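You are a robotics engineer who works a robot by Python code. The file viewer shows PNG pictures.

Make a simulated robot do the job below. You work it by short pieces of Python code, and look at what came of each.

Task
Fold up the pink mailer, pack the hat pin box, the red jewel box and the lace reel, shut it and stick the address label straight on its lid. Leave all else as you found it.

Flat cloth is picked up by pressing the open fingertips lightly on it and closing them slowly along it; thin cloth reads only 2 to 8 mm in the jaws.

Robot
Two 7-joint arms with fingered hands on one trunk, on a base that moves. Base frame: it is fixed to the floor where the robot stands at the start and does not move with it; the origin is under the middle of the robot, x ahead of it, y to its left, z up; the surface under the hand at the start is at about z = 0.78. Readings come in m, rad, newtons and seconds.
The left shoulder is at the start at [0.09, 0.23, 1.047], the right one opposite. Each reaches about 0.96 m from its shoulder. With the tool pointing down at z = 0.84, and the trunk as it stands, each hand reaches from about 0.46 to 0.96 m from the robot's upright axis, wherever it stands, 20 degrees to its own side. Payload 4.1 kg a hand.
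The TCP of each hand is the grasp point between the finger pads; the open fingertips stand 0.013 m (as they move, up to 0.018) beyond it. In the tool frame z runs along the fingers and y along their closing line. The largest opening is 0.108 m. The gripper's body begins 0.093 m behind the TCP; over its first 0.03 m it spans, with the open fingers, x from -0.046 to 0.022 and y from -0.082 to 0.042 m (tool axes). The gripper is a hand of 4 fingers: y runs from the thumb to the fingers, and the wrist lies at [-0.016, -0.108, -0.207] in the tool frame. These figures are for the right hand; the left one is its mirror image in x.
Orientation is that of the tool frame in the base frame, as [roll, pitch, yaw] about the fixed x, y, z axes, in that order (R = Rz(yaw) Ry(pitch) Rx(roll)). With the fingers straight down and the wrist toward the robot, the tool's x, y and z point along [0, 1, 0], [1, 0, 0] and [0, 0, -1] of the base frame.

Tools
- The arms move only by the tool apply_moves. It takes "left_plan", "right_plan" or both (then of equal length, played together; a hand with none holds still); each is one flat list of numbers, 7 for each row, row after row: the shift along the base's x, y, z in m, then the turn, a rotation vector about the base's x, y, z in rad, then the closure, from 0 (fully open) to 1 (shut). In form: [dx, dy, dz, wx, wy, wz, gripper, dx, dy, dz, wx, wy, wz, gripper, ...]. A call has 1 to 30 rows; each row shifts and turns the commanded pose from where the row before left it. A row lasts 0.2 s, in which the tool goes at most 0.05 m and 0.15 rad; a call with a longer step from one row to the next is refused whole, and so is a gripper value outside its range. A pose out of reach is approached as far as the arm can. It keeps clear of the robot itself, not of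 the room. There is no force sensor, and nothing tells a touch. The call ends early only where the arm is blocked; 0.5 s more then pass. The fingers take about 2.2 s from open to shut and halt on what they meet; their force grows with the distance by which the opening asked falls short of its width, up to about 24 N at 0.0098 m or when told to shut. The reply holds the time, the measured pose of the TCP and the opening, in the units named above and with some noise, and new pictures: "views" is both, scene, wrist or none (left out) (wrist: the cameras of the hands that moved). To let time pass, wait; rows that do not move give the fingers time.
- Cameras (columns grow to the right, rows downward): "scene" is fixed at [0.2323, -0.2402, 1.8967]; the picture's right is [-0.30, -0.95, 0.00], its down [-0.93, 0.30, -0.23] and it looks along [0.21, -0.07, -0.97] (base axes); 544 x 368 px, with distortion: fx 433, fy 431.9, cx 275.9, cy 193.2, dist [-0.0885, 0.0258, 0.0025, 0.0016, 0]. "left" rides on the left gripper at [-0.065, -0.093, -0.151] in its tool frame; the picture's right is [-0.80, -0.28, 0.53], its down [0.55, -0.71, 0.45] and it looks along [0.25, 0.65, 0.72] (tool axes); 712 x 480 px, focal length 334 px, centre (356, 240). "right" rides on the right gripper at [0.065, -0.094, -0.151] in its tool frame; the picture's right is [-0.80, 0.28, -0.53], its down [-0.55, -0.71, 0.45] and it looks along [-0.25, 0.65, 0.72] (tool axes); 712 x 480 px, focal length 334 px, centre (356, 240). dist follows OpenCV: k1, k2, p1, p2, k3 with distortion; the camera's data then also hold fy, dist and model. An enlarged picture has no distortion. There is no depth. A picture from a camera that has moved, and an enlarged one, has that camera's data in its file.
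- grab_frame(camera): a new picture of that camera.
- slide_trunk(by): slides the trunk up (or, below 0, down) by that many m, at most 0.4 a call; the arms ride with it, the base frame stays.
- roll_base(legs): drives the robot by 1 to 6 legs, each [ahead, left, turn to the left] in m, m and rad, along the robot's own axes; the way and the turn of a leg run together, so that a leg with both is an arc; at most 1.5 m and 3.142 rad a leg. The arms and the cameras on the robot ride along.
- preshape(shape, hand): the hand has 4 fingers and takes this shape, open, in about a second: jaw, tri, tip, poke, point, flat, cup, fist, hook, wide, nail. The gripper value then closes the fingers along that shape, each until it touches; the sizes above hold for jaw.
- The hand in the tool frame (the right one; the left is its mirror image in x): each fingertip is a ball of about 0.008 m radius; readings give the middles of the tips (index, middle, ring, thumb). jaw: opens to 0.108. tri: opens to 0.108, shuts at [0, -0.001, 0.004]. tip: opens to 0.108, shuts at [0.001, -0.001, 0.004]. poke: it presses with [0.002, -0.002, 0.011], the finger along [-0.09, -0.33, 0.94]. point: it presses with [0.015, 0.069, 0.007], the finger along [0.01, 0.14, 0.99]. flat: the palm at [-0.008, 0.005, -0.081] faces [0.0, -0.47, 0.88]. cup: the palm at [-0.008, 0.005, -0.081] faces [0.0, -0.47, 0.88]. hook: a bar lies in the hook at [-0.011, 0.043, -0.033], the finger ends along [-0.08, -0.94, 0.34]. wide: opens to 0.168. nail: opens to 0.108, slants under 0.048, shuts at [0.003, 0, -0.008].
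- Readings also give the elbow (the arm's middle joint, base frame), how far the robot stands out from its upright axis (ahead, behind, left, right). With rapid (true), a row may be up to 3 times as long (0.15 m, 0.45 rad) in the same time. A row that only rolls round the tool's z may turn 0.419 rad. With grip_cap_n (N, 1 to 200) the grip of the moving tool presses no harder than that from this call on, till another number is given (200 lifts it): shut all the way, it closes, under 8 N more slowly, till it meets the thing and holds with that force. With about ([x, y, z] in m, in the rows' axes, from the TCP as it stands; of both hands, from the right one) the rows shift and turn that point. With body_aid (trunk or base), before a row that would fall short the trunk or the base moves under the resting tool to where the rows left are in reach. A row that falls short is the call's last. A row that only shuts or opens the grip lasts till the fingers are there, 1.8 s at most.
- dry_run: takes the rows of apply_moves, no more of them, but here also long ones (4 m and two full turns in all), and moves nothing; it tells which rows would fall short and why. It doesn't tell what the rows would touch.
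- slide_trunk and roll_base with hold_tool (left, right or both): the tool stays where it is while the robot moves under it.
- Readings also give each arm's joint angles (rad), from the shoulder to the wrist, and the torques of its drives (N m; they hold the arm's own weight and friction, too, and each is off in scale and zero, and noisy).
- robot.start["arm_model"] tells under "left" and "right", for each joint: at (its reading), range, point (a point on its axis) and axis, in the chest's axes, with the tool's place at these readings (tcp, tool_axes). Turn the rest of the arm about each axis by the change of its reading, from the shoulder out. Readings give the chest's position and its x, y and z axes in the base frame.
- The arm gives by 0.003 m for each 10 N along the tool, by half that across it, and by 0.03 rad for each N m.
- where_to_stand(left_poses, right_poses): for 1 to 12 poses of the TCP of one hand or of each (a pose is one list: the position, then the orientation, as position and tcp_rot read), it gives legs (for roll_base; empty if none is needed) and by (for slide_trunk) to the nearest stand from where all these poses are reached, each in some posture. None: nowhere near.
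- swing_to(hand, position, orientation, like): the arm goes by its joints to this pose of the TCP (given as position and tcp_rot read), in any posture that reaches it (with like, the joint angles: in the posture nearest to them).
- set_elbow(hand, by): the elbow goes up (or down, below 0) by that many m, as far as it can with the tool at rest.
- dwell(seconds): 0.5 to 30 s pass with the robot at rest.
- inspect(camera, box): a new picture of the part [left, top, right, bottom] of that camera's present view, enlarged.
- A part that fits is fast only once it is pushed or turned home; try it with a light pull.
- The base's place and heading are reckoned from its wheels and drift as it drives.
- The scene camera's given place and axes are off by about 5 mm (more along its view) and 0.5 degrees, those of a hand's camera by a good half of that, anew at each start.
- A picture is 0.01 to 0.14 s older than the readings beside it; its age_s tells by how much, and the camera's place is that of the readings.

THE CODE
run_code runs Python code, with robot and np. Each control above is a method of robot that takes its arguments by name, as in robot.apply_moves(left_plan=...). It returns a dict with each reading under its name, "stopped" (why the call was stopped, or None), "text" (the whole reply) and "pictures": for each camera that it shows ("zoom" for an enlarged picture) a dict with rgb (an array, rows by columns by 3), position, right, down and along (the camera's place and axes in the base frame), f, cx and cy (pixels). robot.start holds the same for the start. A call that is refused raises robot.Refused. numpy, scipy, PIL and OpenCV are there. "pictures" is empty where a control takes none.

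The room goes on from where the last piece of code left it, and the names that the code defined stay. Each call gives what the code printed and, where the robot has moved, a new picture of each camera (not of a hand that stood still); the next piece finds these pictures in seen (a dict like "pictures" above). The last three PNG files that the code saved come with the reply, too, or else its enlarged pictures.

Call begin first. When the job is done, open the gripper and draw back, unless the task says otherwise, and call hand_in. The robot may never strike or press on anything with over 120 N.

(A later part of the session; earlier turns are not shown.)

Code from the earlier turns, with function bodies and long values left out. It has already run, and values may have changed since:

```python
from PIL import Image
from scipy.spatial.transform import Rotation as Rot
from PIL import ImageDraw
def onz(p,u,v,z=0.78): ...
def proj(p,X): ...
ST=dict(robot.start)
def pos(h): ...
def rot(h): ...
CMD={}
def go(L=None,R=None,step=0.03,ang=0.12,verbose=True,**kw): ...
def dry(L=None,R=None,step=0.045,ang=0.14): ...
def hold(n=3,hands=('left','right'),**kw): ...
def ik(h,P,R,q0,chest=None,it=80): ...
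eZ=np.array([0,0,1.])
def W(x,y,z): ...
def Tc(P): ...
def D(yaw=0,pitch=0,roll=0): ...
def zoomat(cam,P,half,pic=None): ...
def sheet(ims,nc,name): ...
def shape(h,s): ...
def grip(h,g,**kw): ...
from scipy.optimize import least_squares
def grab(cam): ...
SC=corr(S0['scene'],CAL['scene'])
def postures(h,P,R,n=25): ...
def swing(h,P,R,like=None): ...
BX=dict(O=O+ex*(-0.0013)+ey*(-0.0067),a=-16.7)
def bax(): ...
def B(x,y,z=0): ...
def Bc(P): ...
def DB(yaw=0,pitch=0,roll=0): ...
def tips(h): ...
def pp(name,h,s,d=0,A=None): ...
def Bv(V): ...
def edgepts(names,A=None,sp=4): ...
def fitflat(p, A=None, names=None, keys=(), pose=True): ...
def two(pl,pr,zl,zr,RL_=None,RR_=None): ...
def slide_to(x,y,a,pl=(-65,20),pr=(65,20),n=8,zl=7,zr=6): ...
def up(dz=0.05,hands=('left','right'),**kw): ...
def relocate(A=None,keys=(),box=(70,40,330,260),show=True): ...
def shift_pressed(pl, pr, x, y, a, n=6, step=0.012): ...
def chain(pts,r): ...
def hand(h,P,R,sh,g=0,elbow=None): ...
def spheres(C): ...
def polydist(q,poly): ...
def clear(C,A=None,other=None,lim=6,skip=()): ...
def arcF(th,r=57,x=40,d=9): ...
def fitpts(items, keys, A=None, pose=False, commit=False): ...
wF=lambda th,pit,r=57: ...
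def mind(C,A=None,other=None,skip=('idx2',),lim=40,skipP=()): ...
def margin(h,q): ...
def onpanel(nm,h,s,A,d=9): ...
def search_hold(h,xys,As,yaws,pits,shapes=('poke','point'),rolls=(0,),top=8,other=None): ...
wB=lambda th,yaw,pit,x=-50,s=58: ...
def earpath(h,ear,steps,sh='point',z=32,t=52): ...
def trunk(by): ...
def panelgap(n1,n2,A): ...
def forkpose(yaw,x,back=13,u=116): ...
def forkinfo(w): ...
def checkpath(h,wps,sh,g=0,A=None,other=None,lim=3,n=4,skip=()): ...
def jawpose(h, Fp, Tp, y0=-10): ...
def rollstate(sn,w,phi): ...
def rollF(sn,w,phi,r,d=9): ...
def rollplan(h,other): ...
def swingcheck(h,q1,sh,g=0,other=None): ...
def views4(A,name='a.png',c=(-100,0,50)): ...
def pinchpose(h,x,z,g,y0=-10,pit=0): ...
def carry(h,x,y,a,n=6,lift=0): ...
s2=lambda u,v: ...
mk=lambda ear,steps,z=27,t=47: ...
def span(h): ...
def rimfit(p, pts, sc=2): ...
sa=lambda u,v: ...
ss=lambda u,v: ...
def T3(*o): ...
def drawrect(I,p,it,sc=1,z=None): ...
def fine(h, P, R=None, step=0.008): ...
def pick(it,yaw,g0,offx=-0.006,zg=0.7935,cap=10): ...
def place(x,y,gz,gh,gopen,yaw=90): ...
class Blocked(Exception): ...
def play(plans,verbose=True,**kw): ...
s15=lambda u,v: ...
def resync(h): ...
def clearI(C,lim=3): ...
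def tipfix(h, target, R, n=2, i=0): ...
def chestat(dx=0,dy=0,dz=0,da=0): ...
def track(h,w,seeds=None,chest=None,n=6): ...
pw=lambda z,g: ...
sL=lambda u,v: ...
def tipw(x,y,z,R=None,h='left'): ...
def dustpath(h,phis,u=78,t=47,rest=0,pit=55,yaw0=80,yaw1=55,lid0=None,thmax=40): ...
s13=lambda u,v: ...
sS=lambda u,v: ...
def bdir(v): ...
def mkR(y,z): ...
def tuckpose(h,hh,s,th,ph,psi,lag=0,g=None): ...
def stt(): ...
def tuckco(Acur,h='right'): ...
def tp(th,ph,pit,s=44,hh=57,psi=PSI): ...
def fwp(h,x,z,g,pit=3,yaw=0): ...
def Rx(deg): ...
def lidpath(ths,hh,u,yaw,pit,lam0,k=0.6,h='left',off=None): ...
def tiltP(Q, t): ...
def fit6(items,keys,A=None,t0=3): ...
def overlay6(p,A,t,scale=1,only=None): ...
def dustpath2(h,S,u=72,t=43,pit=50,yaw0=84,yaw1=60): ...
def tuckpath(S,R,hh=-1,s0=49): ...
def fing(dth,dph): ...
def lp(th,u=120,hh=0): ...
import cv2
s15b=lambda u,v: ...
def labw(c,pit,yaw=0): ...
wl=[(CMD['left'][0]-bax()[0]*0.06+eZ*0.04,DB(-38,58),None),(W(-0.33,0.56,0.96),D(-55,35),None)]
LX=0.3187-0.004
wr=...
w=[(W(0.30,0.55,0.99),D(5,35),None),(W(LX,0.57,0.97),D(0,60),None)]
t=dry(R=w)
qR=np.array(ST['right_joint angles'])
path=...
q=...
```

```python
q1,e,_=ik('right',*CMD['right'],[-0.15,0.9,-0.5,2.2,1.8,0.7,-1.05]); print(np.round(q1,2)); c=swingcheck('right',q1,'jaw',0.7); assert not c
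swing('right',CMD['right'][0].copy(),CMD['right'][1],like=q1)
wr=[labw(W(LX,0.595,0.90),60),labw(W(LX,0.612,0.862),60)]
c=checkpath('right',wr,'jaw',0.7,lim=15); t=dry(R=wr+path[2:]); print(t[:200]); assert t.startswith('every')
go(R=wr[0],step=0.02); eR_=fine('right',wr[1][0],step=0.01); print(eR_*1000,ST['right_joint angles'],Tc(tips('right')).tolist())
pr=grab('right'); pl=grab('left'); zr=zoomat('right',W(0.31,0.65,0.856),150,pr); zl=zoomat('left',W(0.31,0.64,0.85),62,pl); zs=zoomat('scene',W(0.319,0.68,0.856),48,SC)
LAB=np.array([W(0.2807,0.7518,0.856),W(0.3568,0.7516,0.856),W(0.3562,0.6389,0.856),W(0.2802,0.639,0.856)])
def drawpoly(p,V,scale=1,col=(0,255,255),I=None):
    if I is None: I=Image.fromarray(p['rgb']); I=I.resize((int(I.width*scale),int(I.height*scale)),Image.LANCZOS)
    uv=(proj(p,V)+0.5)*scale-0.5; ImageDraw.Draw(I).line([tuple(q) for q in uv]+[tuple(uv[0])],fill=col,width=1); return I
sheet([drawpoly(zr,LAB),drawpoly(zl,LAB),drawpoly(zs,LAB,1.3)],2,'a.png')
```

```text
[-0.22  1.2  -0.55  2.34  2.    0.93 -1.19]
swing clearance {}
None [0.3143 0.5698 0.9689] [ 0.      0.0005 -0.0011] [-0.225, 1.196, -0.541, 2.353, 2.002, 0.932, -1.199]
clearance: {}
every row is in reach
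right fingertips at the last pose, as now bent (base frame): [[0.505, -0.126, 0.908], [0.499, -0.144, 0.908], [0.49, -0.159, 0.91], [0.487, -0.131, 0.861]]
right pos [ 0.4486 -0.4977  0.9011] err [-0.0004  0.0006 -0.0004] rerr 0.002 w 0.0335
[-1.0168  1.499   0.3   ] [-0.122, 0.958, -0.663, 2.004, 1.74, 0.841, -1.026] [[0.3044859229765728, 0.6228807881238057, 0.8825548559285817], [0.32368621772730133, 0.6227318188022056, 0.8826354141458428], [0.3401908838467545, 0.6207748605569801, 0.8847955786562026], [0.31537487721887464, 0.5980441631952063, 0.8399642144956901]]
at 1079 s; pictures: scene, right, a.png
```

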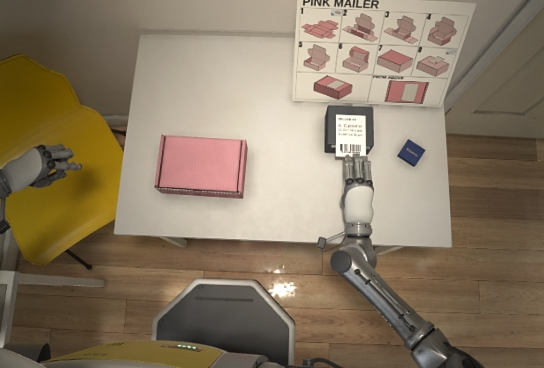

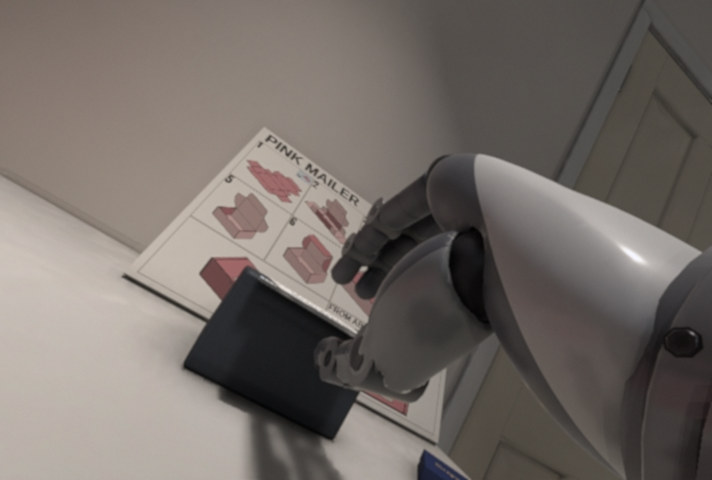

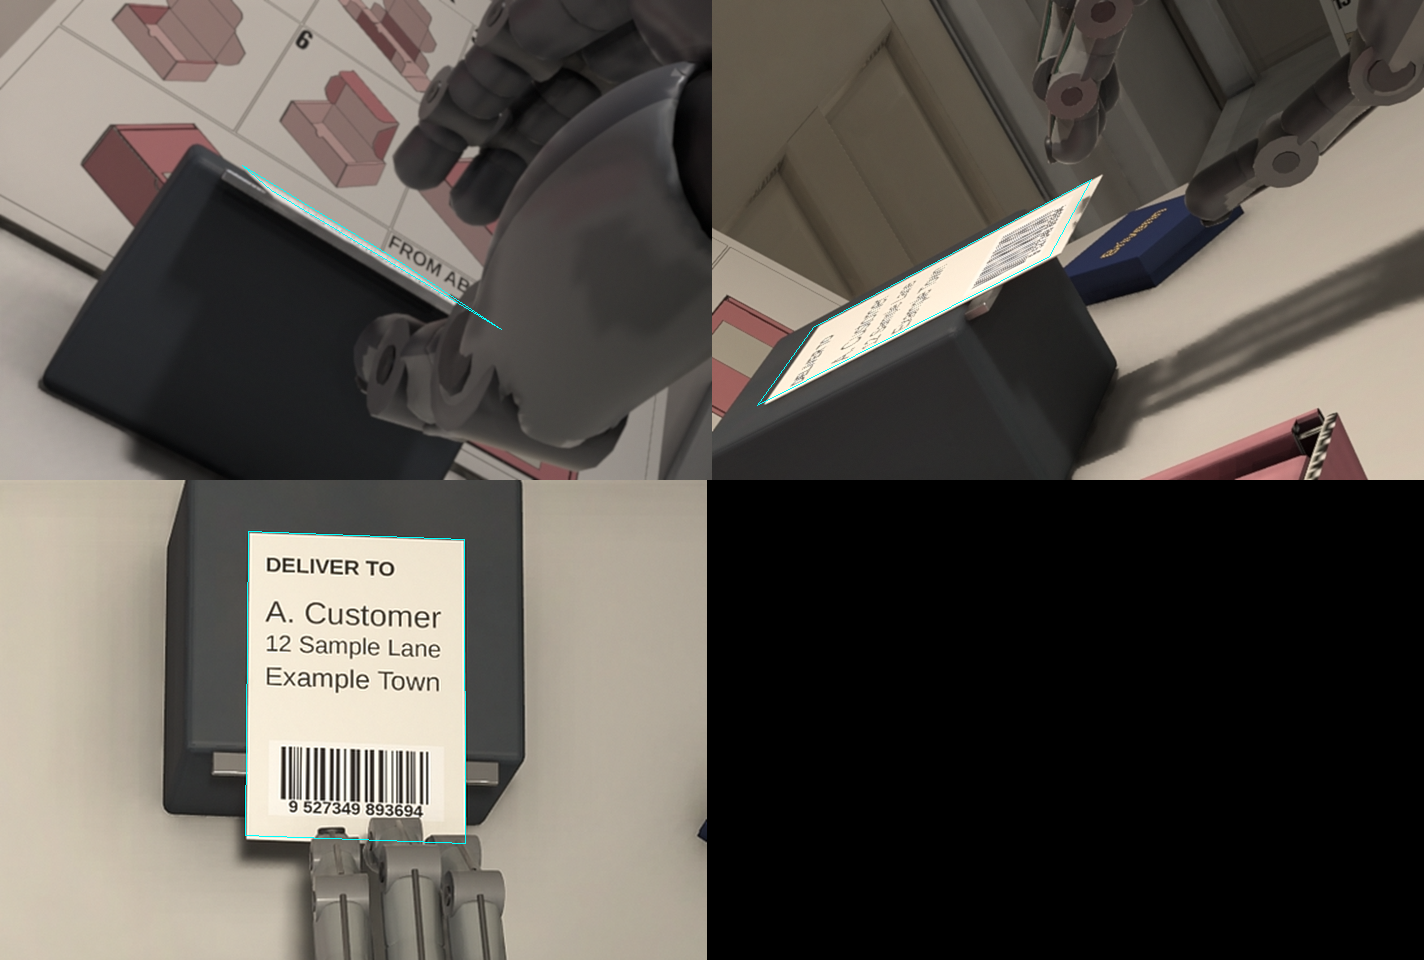

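```python
w=labw(W(LX,0.650,0.8575),60); go(R=(w[0]-eR_,w[1],None),step=0.008); grip('right',0.86); print(np.round(Tc(tips('right')),4).tolist())
zl=zoomat('left',W(0.31,0.645,0.855),60,pl); I=[Image.fromarray(zl['rgb'])]
T=Tc(tips('right')); print('gaps',(T[:3,2].min()-0.008-0.856)*1000,(0.856-T[3,2]-0.008)*1000)
zr=zoomat('right',W(0.31,0.65,0.856),110); I+=[Image.fromarray(zr['rgb'])]; sheet(I,2,'a.png')
```

```text
right pos [ 0.5025 -0.5183  0.8578] err [ 0.0008  0.0003 -0.0009] rerr 0.001 w 0.0335
[[0.3063, 0.6598, 0.8697], [0.3256, 0.6601, 0.8689], [0.3422, 0.6567, 0.872], [0.3155, 0.6433, 0.8414]]
gaps 4.882442846495305 6.577096971454151
at 1081 s; pictures: scene, right, a.png
```

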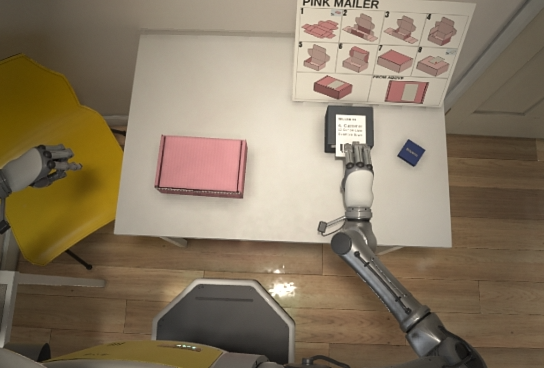

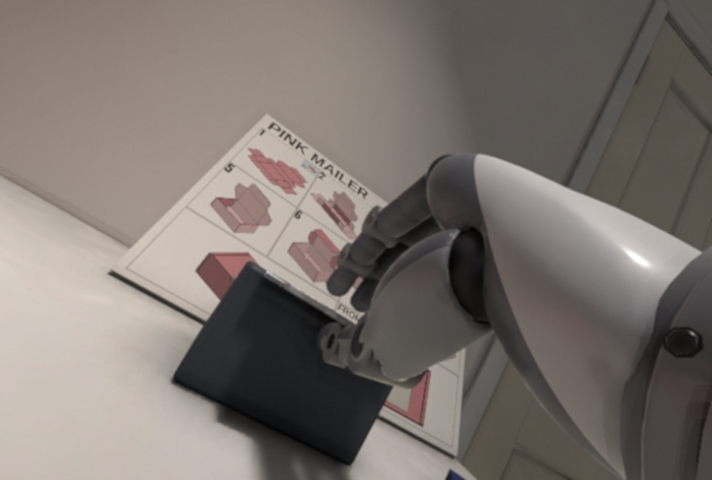

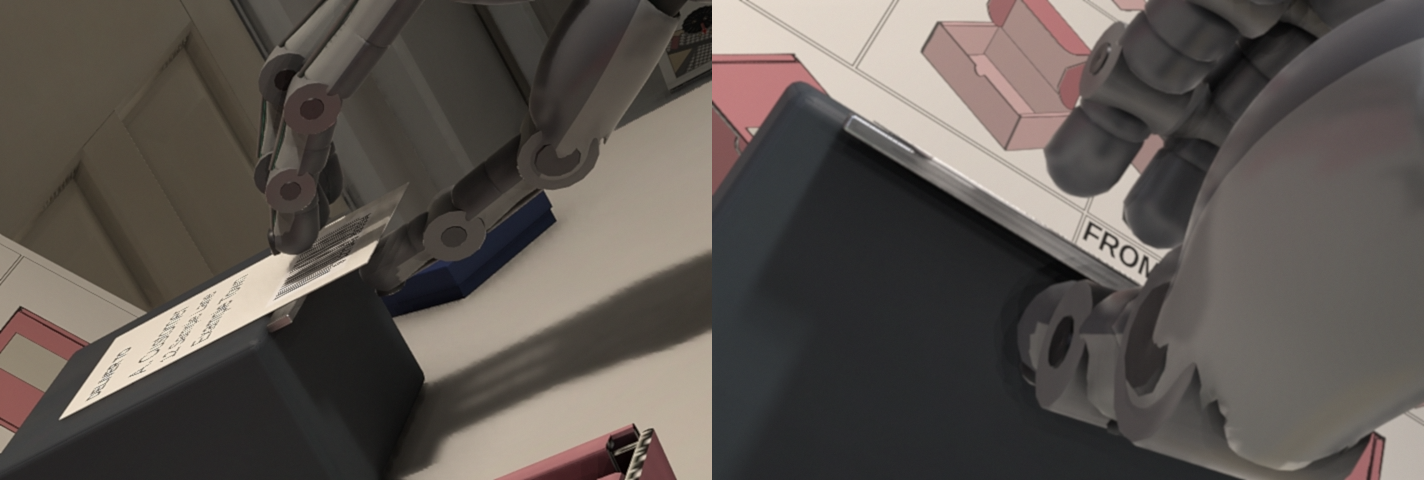

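```python
go(R=(CMD['right'][0]+W(0,0.002,0.0007),None,None),verbose=False); print(ST['right_joint torques'])
grip('right',1.0,grip_cap_n=14); print(np.round(Tc(tips('right')),4).tolist(),ST['right_joint torques'])
zl=zoomat('left',W(0.31,0.66,0.855),60,pl); I=[Image.fromarray(zl['rgb'])]
for k in range(2):
    go(R=(CMD['right'][0]+W(0,-0.003,0.002),None,None),step=0.002,verbose=False); print(np.round((pos('right')-CMD['right'][0])*1000,1),np.round(Tc(tips('right'))[[0,3]],4).tolist(),ST['right_joint torques'])
zl=zoomat('left',W(0.31,0.66,0.855),60,pl); I+=[Image.fromarray(zl['rgb'])]
zs=zoomat('scene',W(0.319,0.68,0.856),48,SC); sheet(I+[drawpoly(zs,LAB,1.3)],2,'a.png')
```

```text
[9.1, 11.62, 7.25, 6.86, -1.13, 0.4, 0.3]
[[0.3065, 0.657, 0.8636], [0.324, 0.658, 0.8639], [0.3411, 0.6538, 0.8626], [0.3132, 0.6484, 0.8506]] [7.5, 10.65, 5.81, 5.3, -0.64, 0.13, 0.44]
[-1.3  0.   0.7] [[0.3082, 0.6526, 0.8659], [0.3149, 0.6441, 0.8529]] [7.44, 10.43, 5.36, 5.56, -0.6, -0.09, 0.44]
[1.  1.  0.2] [[0.3057, 0.6508, 0.867], [0.3132, 0.6429, 0.8544]] [7.61, 11.3, 5.28, 5.94, -0.59, -0.17, 0.43]
at 1085 s; pictures: scene, right, a.png
```

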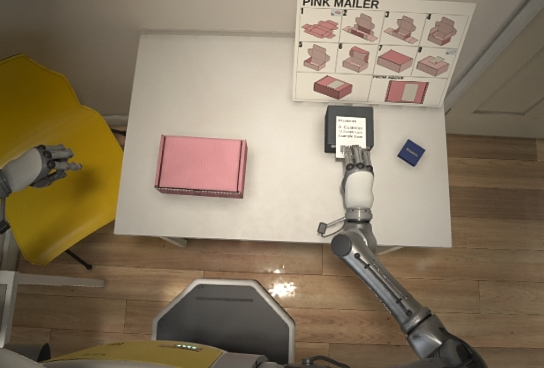

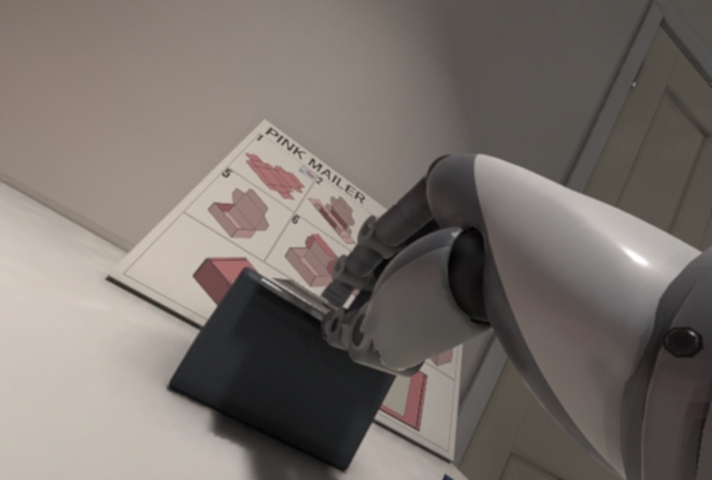

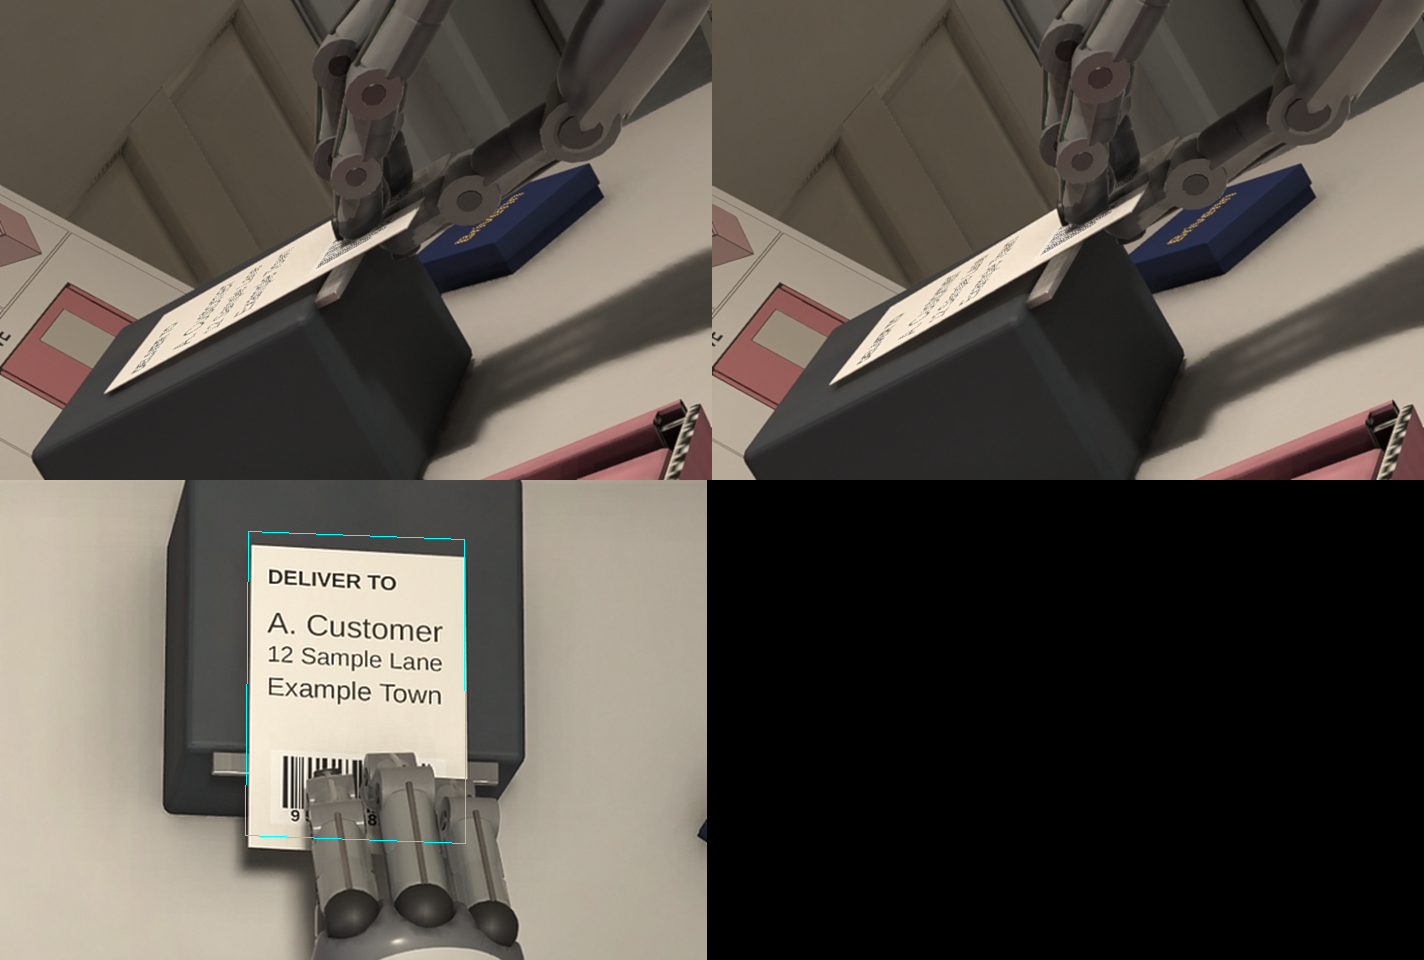

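```python
c0=CMD['right'][0]+CMD['right'][1].apply([0,0,0.003])
wr=[labw(c0+W(0,-0.003,0.02),65),labw(c0+W(0,-0.008,0.045),72),labw(c0+W(0,-0.02,0.075),75)]
c=checkpath('right',wr,'jaw',1.0,lim=15,skip=[(f+k,n) for f in('idx','mid','ring','thumb') for k in '12' for n in ('label','printer')]); t=dry(R=wr); print(t[:60]); assert t.startswith('every')
go(R=wr,step=0.008,ang=0.06); print(np.round(Tc(tips('right')),4).tolist(),ST['right_joint angles'])
pl=grab('left'); zl=zoomat('left',W(0.31,0.66,0.90),70,pl); zs=zoomat('scene',W(0.319,0.67,0.92),48,SC); pr=grab('right')
sheet([Image.fromarray(zl['rgb']),Image.fromarray(zs['rgb']).resize((707,482)),Image.fromarray(pr['rgb'])],2,'a.png')
```

```text
clearance: {}
every row is in reach
right fingertips at the last pose, as 
right pos [ 0.4788 -0.5102  0.9386] err [-0.0001  0.0001  0.0009] rerr 0.004 w 0.0
[[0.3075, 0.6293, 0.9433], [0.3266, 0.6282, 0.9412], [0.342, 0.6232, 0.9397], [0.3149, 0.625, 0.9321]] [-0.112, 0.932, -0.641, 2.005, 1.482, 0.963, -0.89]
at 1088 s; pictures: scene, right, a.png
```

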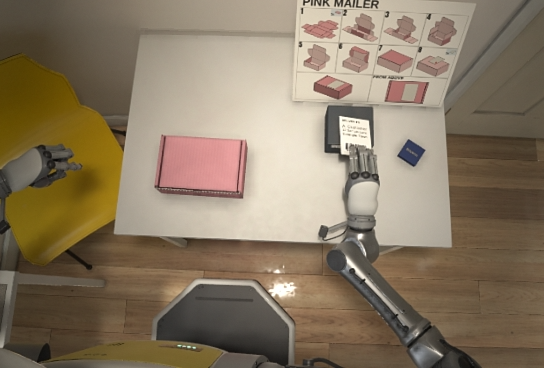

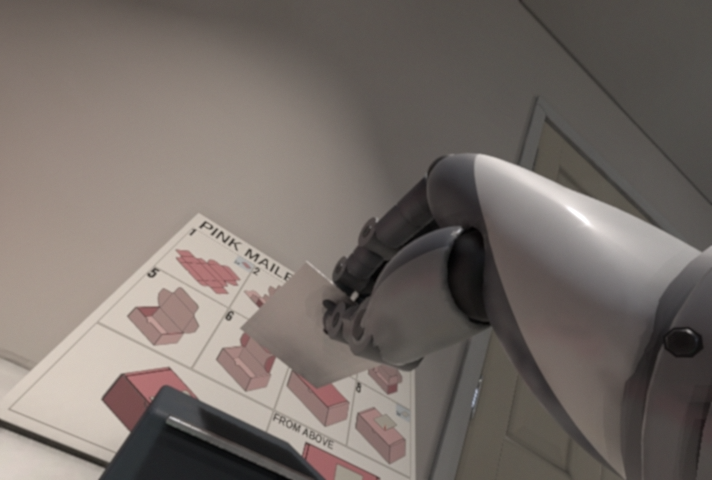

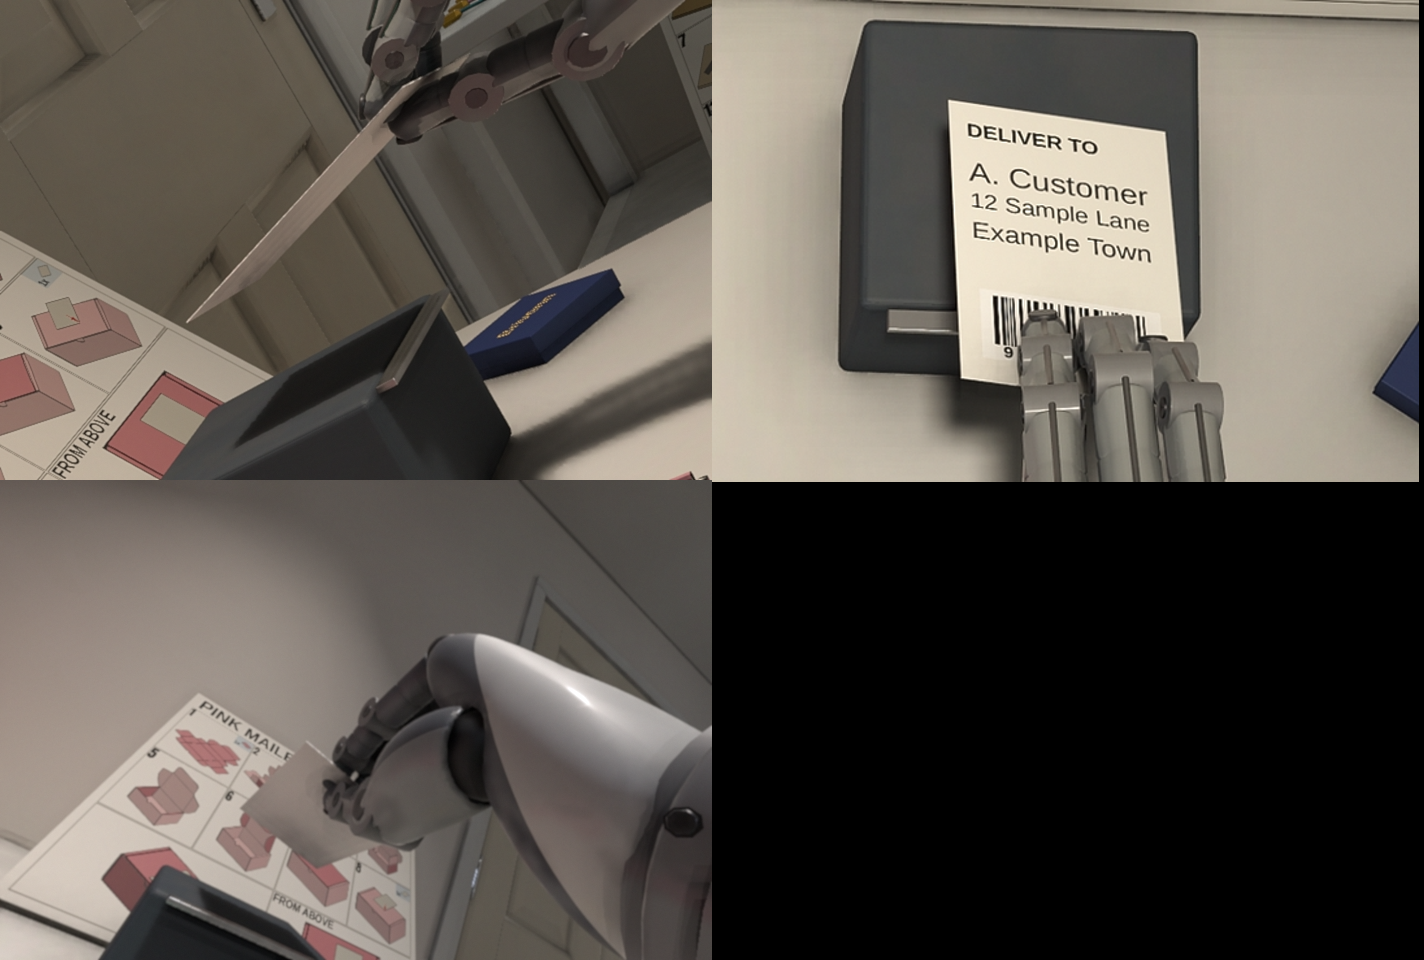

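```python
LW,LL=0.076,0.114
LC={'FL':(-1,1),'FR':(1,1),'NR':(1,-1),'NL':(-1,-1)}; LCP=np.array([[v[0]*LW/2,v[1]*LL/2,0] for v in LC.values()])
RT=Rot.from_matrix(np.c_[W(1,0,0),W(0,1,0),eZ])
def fitlab(obs,c0,R0):
    def f(x):
        R=Rot.from_rotvec(x[3:])*R0; return np.concatenate([(proj(p,c0+x[:3]+R.apply([LC[k][0]*LW/2,LC[k][1]*LL/2,0]))[0]-uv)*w for p,k,uv,w in obs])
    s=least_squares(f,np.zeros(6),x_scale=[.01,.01,.01,.1,.1,.1]); R=Rot.from_rotvec(s.x[3:])*R0; c=c0+s.x[:3]
    print('res',np.round(s.fun,1)); print('centre',Tc(c),'yaw,pitch,roll',np.round((RT.inv()*R).as_euler('ZXY',degrees=True),1)); return c,R
obs=[(zs,'FL',s13(948,99),.5),(zs,'FR',s13(1166,132),.5),(zs,'NL',s13(961,378),.5),(pr,'NL',(306,260),.7),(pr,'FL',(240,333),1),(pr,'FR',(317,388),1),(zl,'FL',(187,322),.3)]
c,Rl=fitlab(obs,W(0.319,0.665,0.915),RT*Rot.from_rotvec([-0.35,0,0]))
LT=(rot('right').inv().apply(c-pos('right')),rot('right').inv()*Rl); print(LT[0],Rl.inv().apply(tips('right')-c)*1000)
V=c+Rl.apply(LCP); sheet([drawpoly(zl,V),drawpoly(zs,V,1.3),drawpoly(pr,V)],2,'a.png')
```

```text
res [ 0.8  1.5  1.4  0.1 -0.1 -0.8 -0.   0.6 -1.7 -2.1  0.6  0.7 -0.6  0.6]
centre [0.3191 0.6668 0.9252] yaw,pitch,roll [ -0.7 -18.5   7.3]
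[-0.0036 -0.002   0.0444] [[-11.7937 -41.472    3.6745]
 [  7.4492 -41.5678   3.9011]
 [ 23.1779 -45.6723   2.8951]
 [ -2.8666 -41.9064  -7.1966]]
at 1088 s; pictures: a.png
```

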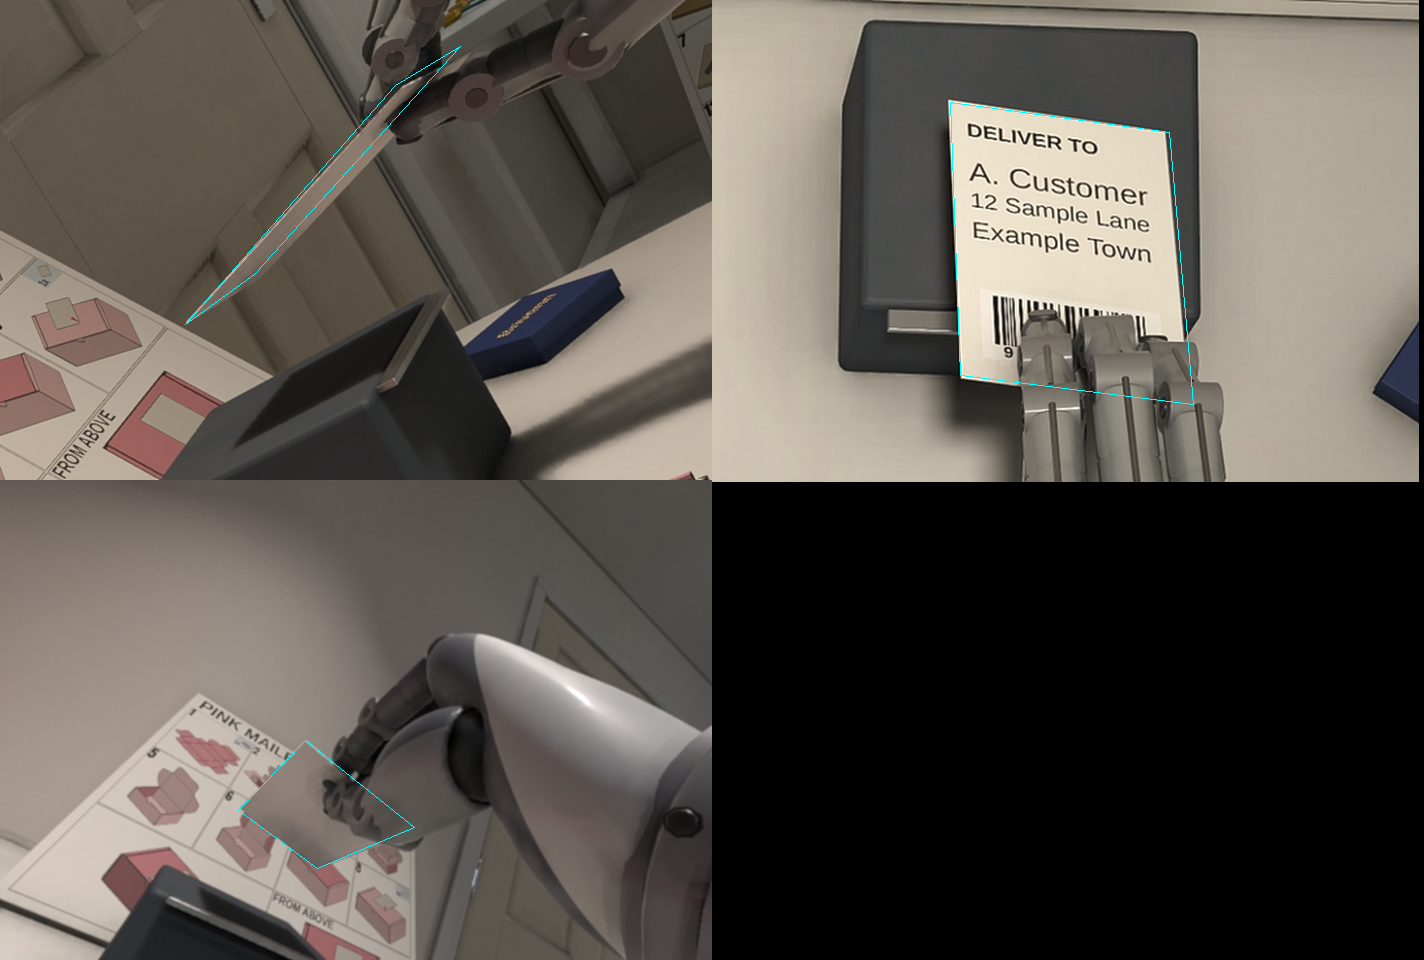

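```python
zb=zoomat('scene',B(0,0,70),57,SC); Image.fromarray(zb['rgb']).resize((1632,1104),Image.LANCZOS).save('a.png')
def labpose(far,pit,dyaw=0,roll=0):
    # hand pose that puts the label's far edge middle at box point far (mm), nose down by pit
    a,b=bax(); Rl=Rot.from_matrix(np.c_[a,b,eZ])*Rot.from_euler('ZXY',[dyaw,-pit,roll],degrees=True)
    c=B(*far)-Rl.apply([0,LL/2,0]); Rh=Rl*LT[1].inv(); return (c-Rh.apply(LT[0]),Rh,None)
qR=np.array(ST['right_joint angles'])
for pit in (14,17,20,23):
    w_=labpose((19.4,57,74.5),pit); q,e,pts=ik('right',w_[0],w_[1],[-0.09,0.2,-0.99,1.87,1.25,0.99,-1.43])
    print(pit,clear(hand('right',w_[0],w_[1],'jaw',1.0),None,None,20),clear(hand('right',w_[0],w_[1],'jaw',0.9),None,None,6),np.round(q,2),round(float(e),3))
```

```text
14 {'cam-table': 18, 'thumb1-F': 1, 'thumb2-F': 11, 'thumb0-F': 5, 'thumb1-lid': 8, 'thumb2-lid': 10, 'thumb0-lid': 14, 'thumb1-tuck': 8, 'thumb2-tuck': 12, 'thumb0-tuck': 14} {'thumb1-F': -2, 'thumb0-F': 5, 'thumb1-lid': 5, 'thumb1-tuck': 5} [-0.05  0.22 -1.01  1.76  1.07  1.   -1.35] 0.0
17 {'thumb1-F': 8, 'thumb2-F': 16, 'thumb0-F': 9, 'thumb1-lid': 15, 'thumb2-lid': 16, 'thumb0-lid': 18, 'thumb1-tuck': 15, 'thumb2-tuck': 18, 'thumb0-tuck': 18} {'thumb1-F': 5} [-0.07  0.23 -0.99  1.83  1.16  0.95 -1.43] 0.0
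20 {'thumb1-F': 15, 'thumb0-F': 14} {} [-0.08  0.24 -0.97  1.89  1.26  0.89 -1.51] 0.0
23 {'thumb0-F': 19} {} [-0.09  0.24 -0.94  1.96  1.37  0.85 -1.61] 0.0
at 1088 s; pictures: a.png
```

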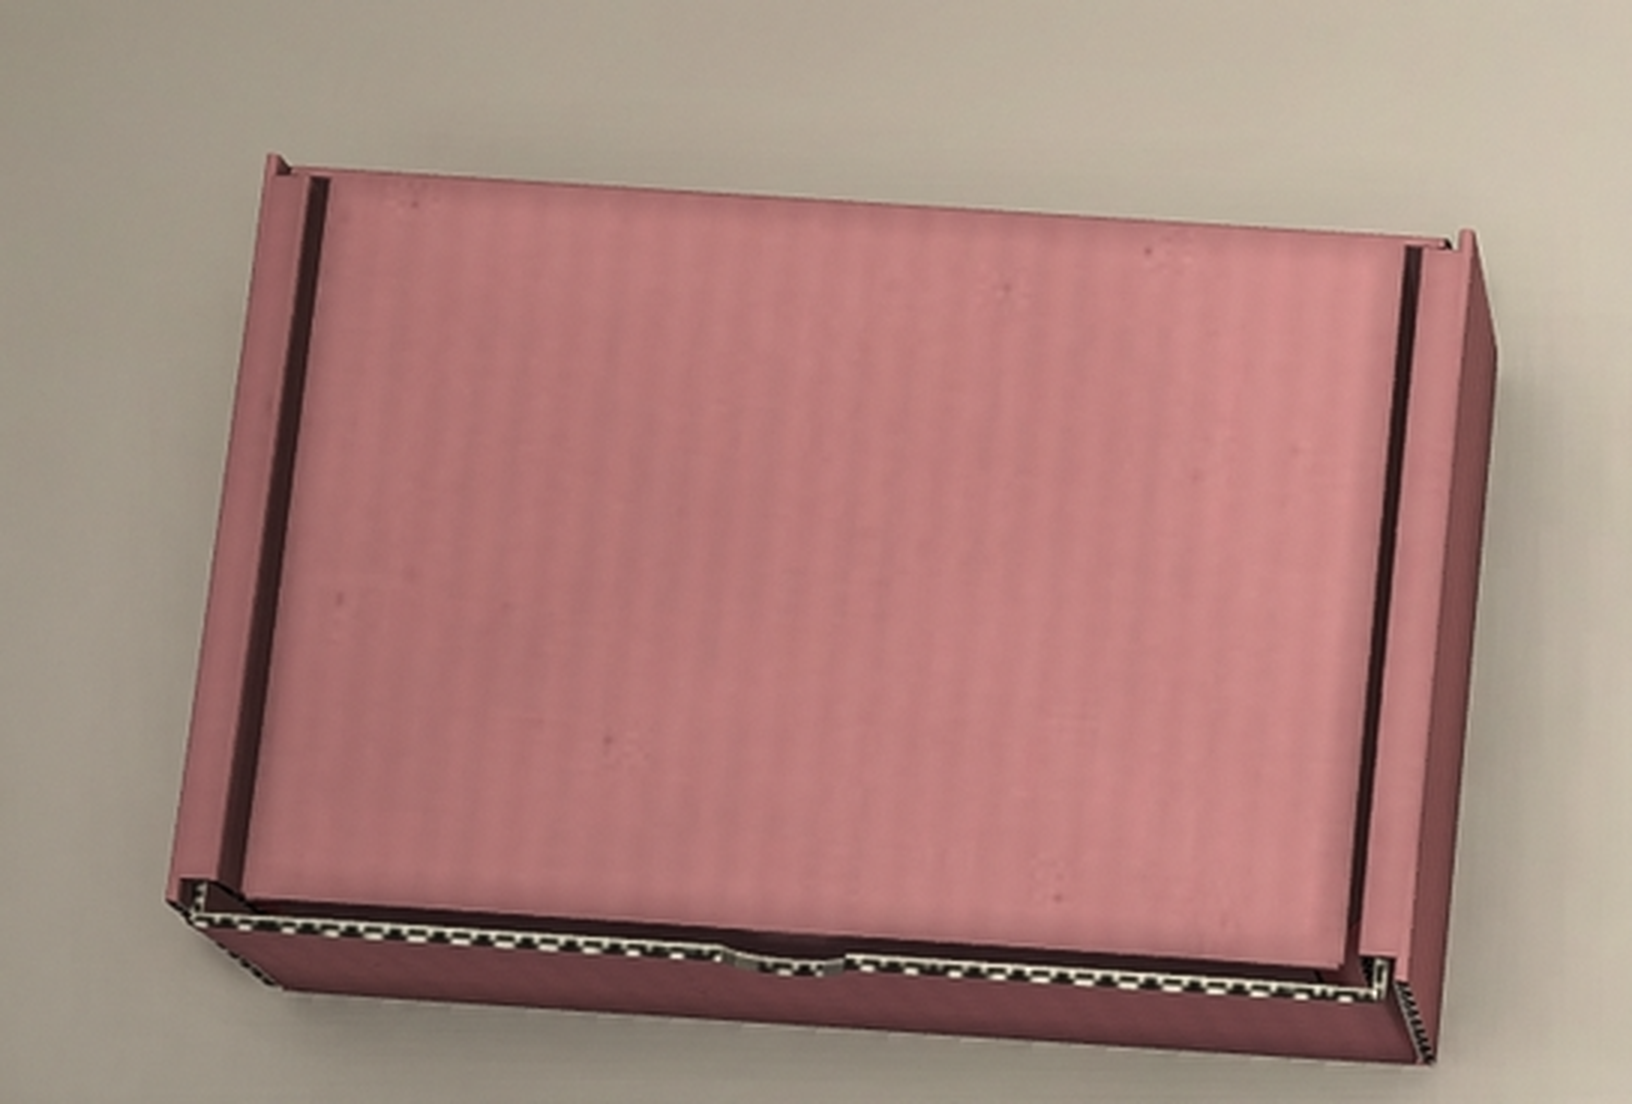

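```python
s3=lambda u,v:((u+0.5)/3-0.5,(v+0.5)/3-0.5)
cs={'BL':((330,171),74),'BR':((1406,236),74),'FR':((1343,967),70.5),'FL':((243,899),70.5)}
Pc={k:Tc(onz(zb,*s3(*uv),0.781+h/1000)) for k,(uv,h) in cs.items()}; print({k:np.round(v,4).tolist() for k,v in Pc.items()})
ang=lambda a,b:np.degrees(np.arctan2((b-a)[1],(b-a)[0]))
aa=[ang(Pc['BL'],Pc['BR']),ang(Pc['FL'],Pc['FR']),ang(Pc['FL'],Pc['BL'])-90,ang(Pc['FR'],Pc['BR'])-90]; print(aa,[np.linalg.norm(Pc[a]-Pc[b]) for a,b in(('BL','BR'),('FL','FR'),('FL','BL'),('FR','BR'))])
cen=np.mean(list(Pc.values()),0); print(cen,Tc(BX['O']),BX['a'])
BX['a']=float(np.mean(aa[:2])); BX['O']=W(cen[0],cen[1]-0.001,0.781)
PIT=18
wr=[labw(W(0.27,0.58,0.96),75),labpose((200,57,125),PIT),labpose((19.4,57,120),PIT),labpose((19.4,57,90),PIT)]
c=checkpath('right',wr,'jaw',1.0,lim=20); t=dry(R=wr+[labpose((19.4,57,74),PIT),labpose((19.4,0,78),PIT)]); print(t[:200]); assert t.startswith('every') and not c
go(R=wr[:3],step=0.02,ang=0.06); go(R=wr[3],step=0.01); hold(2,('right',),verbose=False); print(ST['right_joint angles'],ST['right_grip_width'])
pl=grab('left'); zl=zoomat('left',B(19,0,95),110,pl); zs=zoomat('scene',B(0,0,70),57,SC); pr=grab('right')
V=pos('right')+rot('right').apply(LT[0])+(rot('right')*LT[1]).apply(LCP)
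sheet([drawpoly(zl,V),drawpoly(zs,V,1.3),drawpoly(pr,V)],2,'a.png')
```

```text
{'BL': [-0.1567, 0.6798, 0.855], 'BR': [0.0387, 0.6744, 0.855], 'FR': [0.0348, 0.5394, 0.8515], 'FL': [-0.1601, 0.5447, 0.8515]}
[np.float64(-1.5759274046372729), np.float64(-1.5372736333900048), np.float64(-1.4547906857932986), np.float64(-1.6613326840785874)] [np.float64(0.19546360436225976), np.float64(0.19497657141529387), np.float64(0.1352175135723251), np.float64(0.1350858675309412)]
[-0.0608  0.6096  0.8532] [-0.06    0.6083  0.781 ] -0.44962114922893703
clearance: {}
every row is in reach
right fingertips at the last pose, as now bent (base frame): [[0.504, -0.125, 0.893], [0.497, -0.142, 0.893], [0.487, -0.156, 0.893], [0.497, -0.131, 0.883]]
right pos [ 0.5483 -0.1524  0.932 ] err [-0.0012 -0.0006  0.0008] rerr 0.003 w 0.0
right pos [ 0.5474 -0.1512  0.9006] err [-0.0021  0.0006 -0.0006] rerr 0.003 w 0.0
[-0.016, 0.279, -1.045, 1.911, 1.29, 1.007, -1.553] 0.0
at 1096 s; pictures: scene, right, a.png
```

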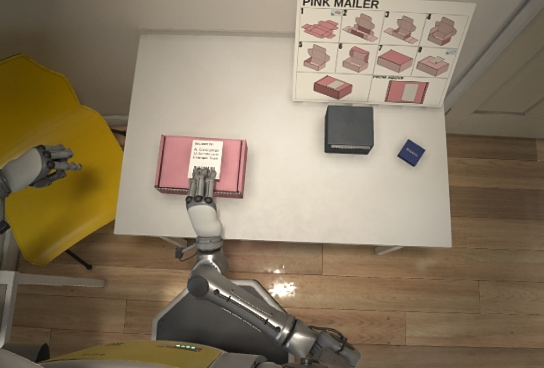

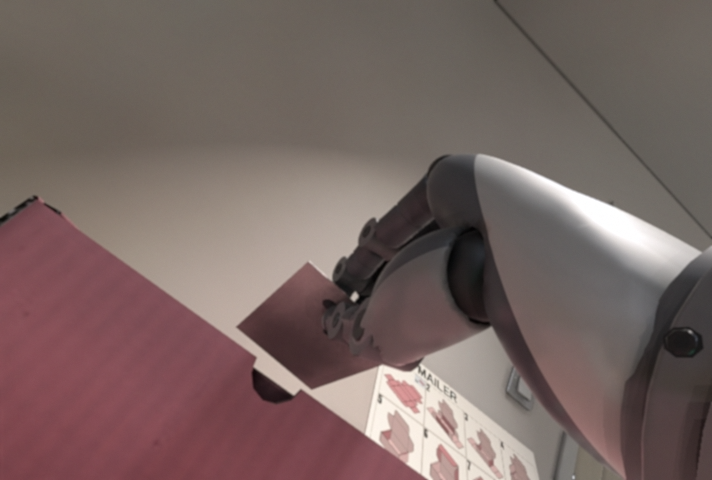

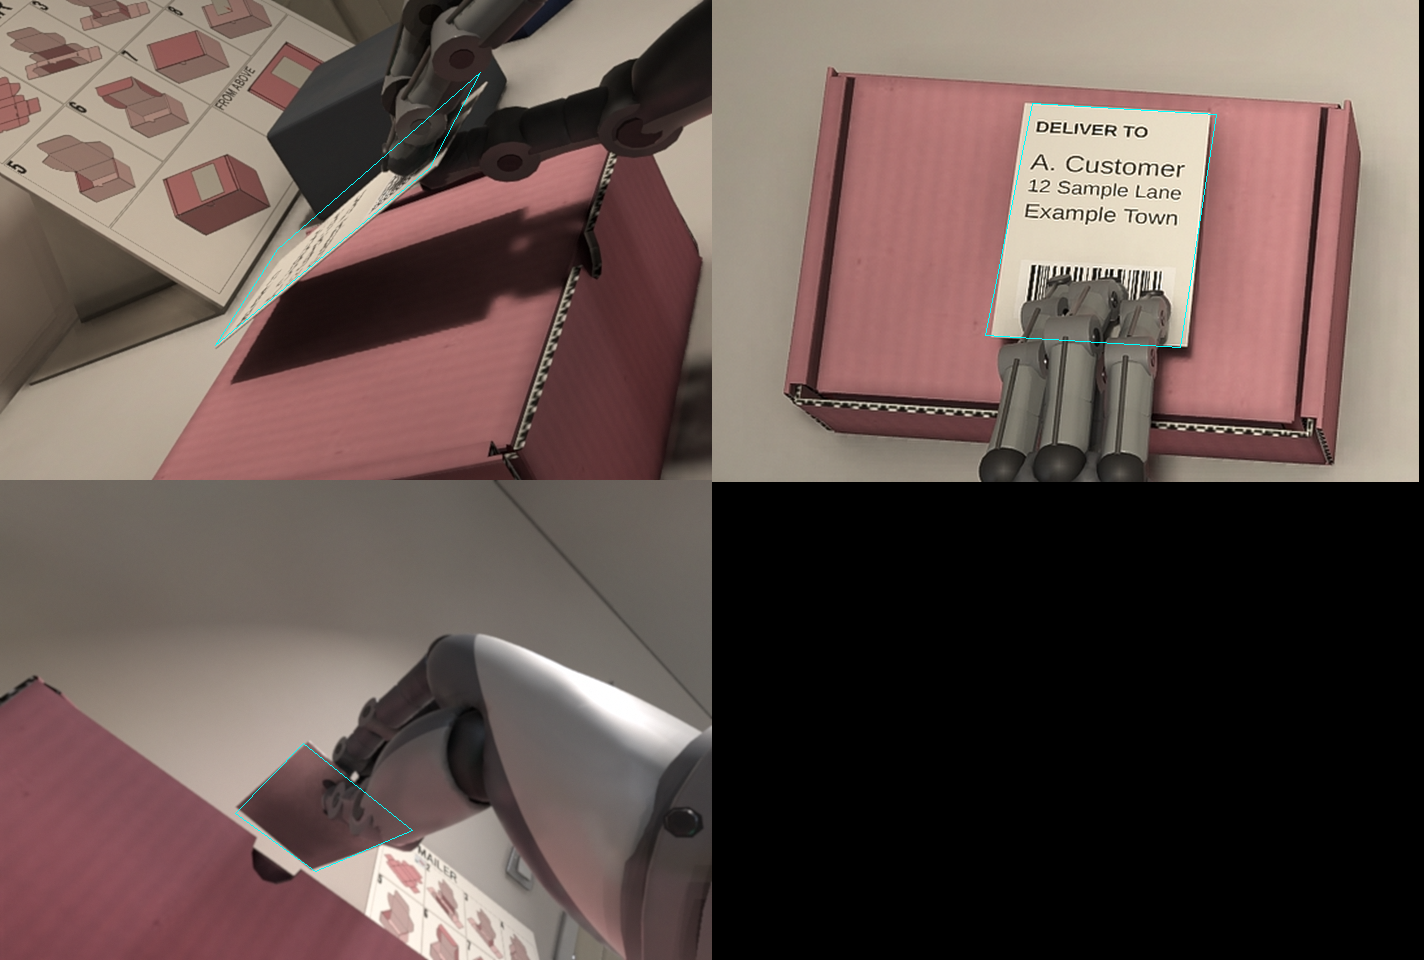

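```python
obs=[(zs,'FL',s13(1024,103),1),(zs,'FR',s13(1213,114),1),(zs,'NR',s13(1187,347),1),(zs,'NL',s13(988,335),1),(pr,'NL',(309,261),.6),(pr,'FL',(237,326),1),(pr,'FR',(311,389),1),(zl,'FL',(219,345),.3),(zl,'NL',(438,167),.3),(zl,'NR',(487,82),.3)]
c,Rl=fitlab(obs,pos('right')+rot('right').apply(LT[0]),rot('right')*LT[1]); print(Bc(c+Rl.apply(LCP)).tolist(),BX['a'])
LT=(CMD['right'][1].inv().apply(c-CMD['right'][0]),CMD['right'][1].inv()*Rl)
w=labpose((19.4,58,78.5),PIT); print(clear(hand('right',w[0],w[1],'jaw',1.0),None,None,20)); go(R=w,step=0.004,ang=0.03); hold(2,('right',),verbose=False)
pl=grab('left'); zl=zoomat('left',B(19,20,85),80,pl); zs=zoomat('scene',B(10,0,75),48,SC)
TGT=Bv(np.array([[19.4-38,58,74],[19.4+38,58,74],[19.4+38,-56,71],[19.4-38,-56,71]]))
sheet([drawpoly(zl,TGT),drawpoly(zs,TGT,1.3)],2,'a.png')
```

```text
res [ 0.3 -0.9 -1.7 -0.8 -0.9  1.1  0.8  2.  -0.4  0.9 -1.2  1.6  0.8  1.7 -2.9 -1.  -2.2 -2.  -1.1 -1.5]
centre [-0.0419  0.6086  0.8885] yaw,pitch,roll [  0.8 -17.2   3.6]
[[-21.2, 54.1, 92.9], [54.6, 55.8, 88.4], [59.0, -53.1, 122.1], [-16.8, -54.7, 126.6]] -1.5566005190136387
{'thumb1-F': 15, 'thumb0-F': 12}
right pos [ 0.5526 -0.1531  0.8905] err [-0.0006 -0.0011  0.0003] rerr 0.004 w 0.0
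at 1098 s; pictures: scene, right, a.png
```

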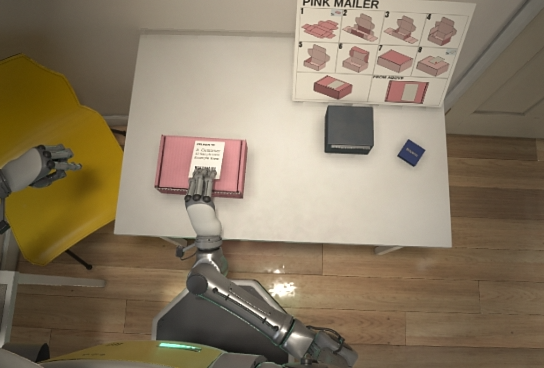

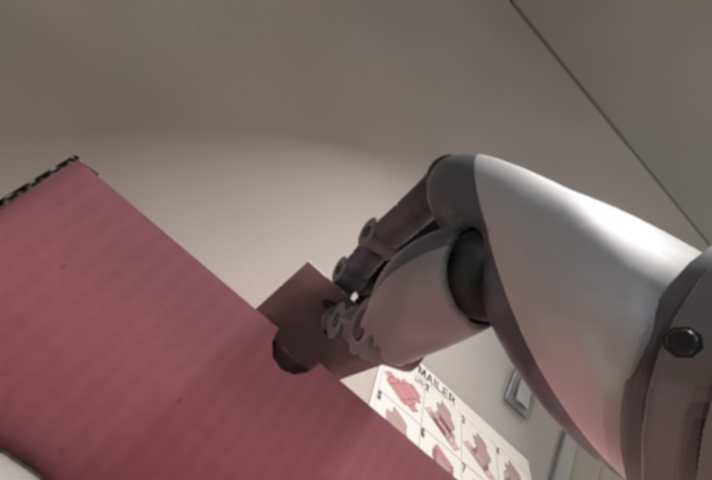

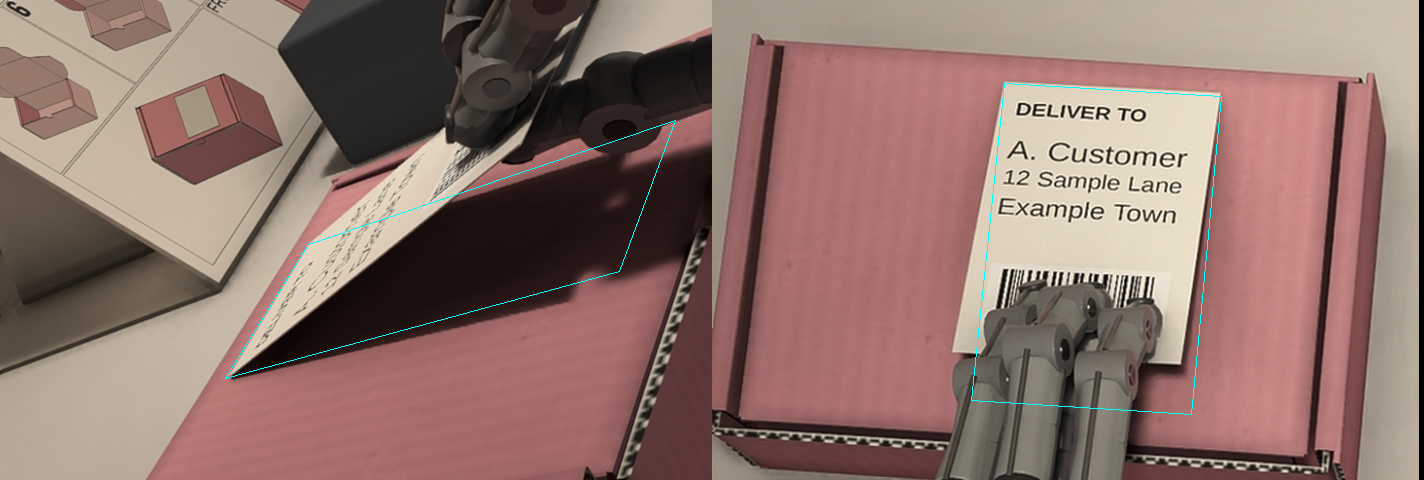

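```python
up(-0.0025,('right',),step=0.002); hold(2,('right',),verbose=False)
zl=zoomat('left',B(19,40,80),62,pl); zs=zoomat('scene',B(19,35,75),26,SC)
sheet([Image.fromarray(zl['rgb']),drawpoly(zs,TGT,2.4)],2,'a.png'); print(zs['rgb'].shape)
def edgefit(p,P0,P1,n=25,half=6,sign=None):
    # sub-pixel bright edge near the segment P0-P1 (base frame), returned as image points
    g=cv2.GaussianBlur(p['rgb'][:,:,1].astype(np.float32),(0,0),0.8); a,b=proj(p,np.array([P0,P1])); d=(b-a)/np.linalg.norm(b-a); nn=np.array([-d[1],d[0]]); out=[]
    ts=np.arange(-half,half+.01,0.25)
    for t in np.linspace(0.08,0.92,n):
        q=a+(b-a)*t; xy=(q+ts[:,None]*nn).astype(np.float32); v=cv2.remap(g,xy[:,0][None],xy[:,1][None],cv2.INTER_LINEAR)[0]; dv=np.gradient(v); dv=np.abs(dv) if sign is None else dv*sign
        k=dv.argmax(); w=np.clip(dv-0.6*dv[k],0,None)*(np.abs(ts-ts[k])<2); out.append(q+nn*(w@ts)/w.sum())
    return np.array(out)
def edgeline(p,Q0,Q1,**kw):
    Q0,Q1=np.array(Q0,float),np.array(Q1,float); uv=edgefit(p,B(*Q0),B(*Q1),**kw); zz=np.linspace(0.08,0.92,len(uv))*(Q1[2]-Q0[2])+Q0[2]
    Q=np.array([Bc(onz(p,u,v,0.781+z_/1000)) for (u,v),z_ in zip(uv,zz)]); i=0 if abs(Q1[0]-Q0[0])>abs(Q1[1]-Q0[1]) else 1
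    k,c0=np.polyfit(Q[:,i],Q[:,1-i],1); return round(float(np.degrees(np.arctan(k))*(1 if i==0 else -1)),2),round(float(k*Q[:,i].mean()+c0),1),round(float(np.std(Q[:,1-i]-k*Q[:,i]-c0)),2)
print('label far edge',edgeline(zs,(-18,58,74),(57,58,74),half=12),'lid back edge',edgeline(zs,(-35,68.5,74),(75,68.5,74),half=10))
```

```text
(371, 544, 3)
label far edge (-0.22, 59.4, 0.04) lid back edge (-0.19, 68.5, 0.05)
at 1099 s; pictures: scene, a.png
```

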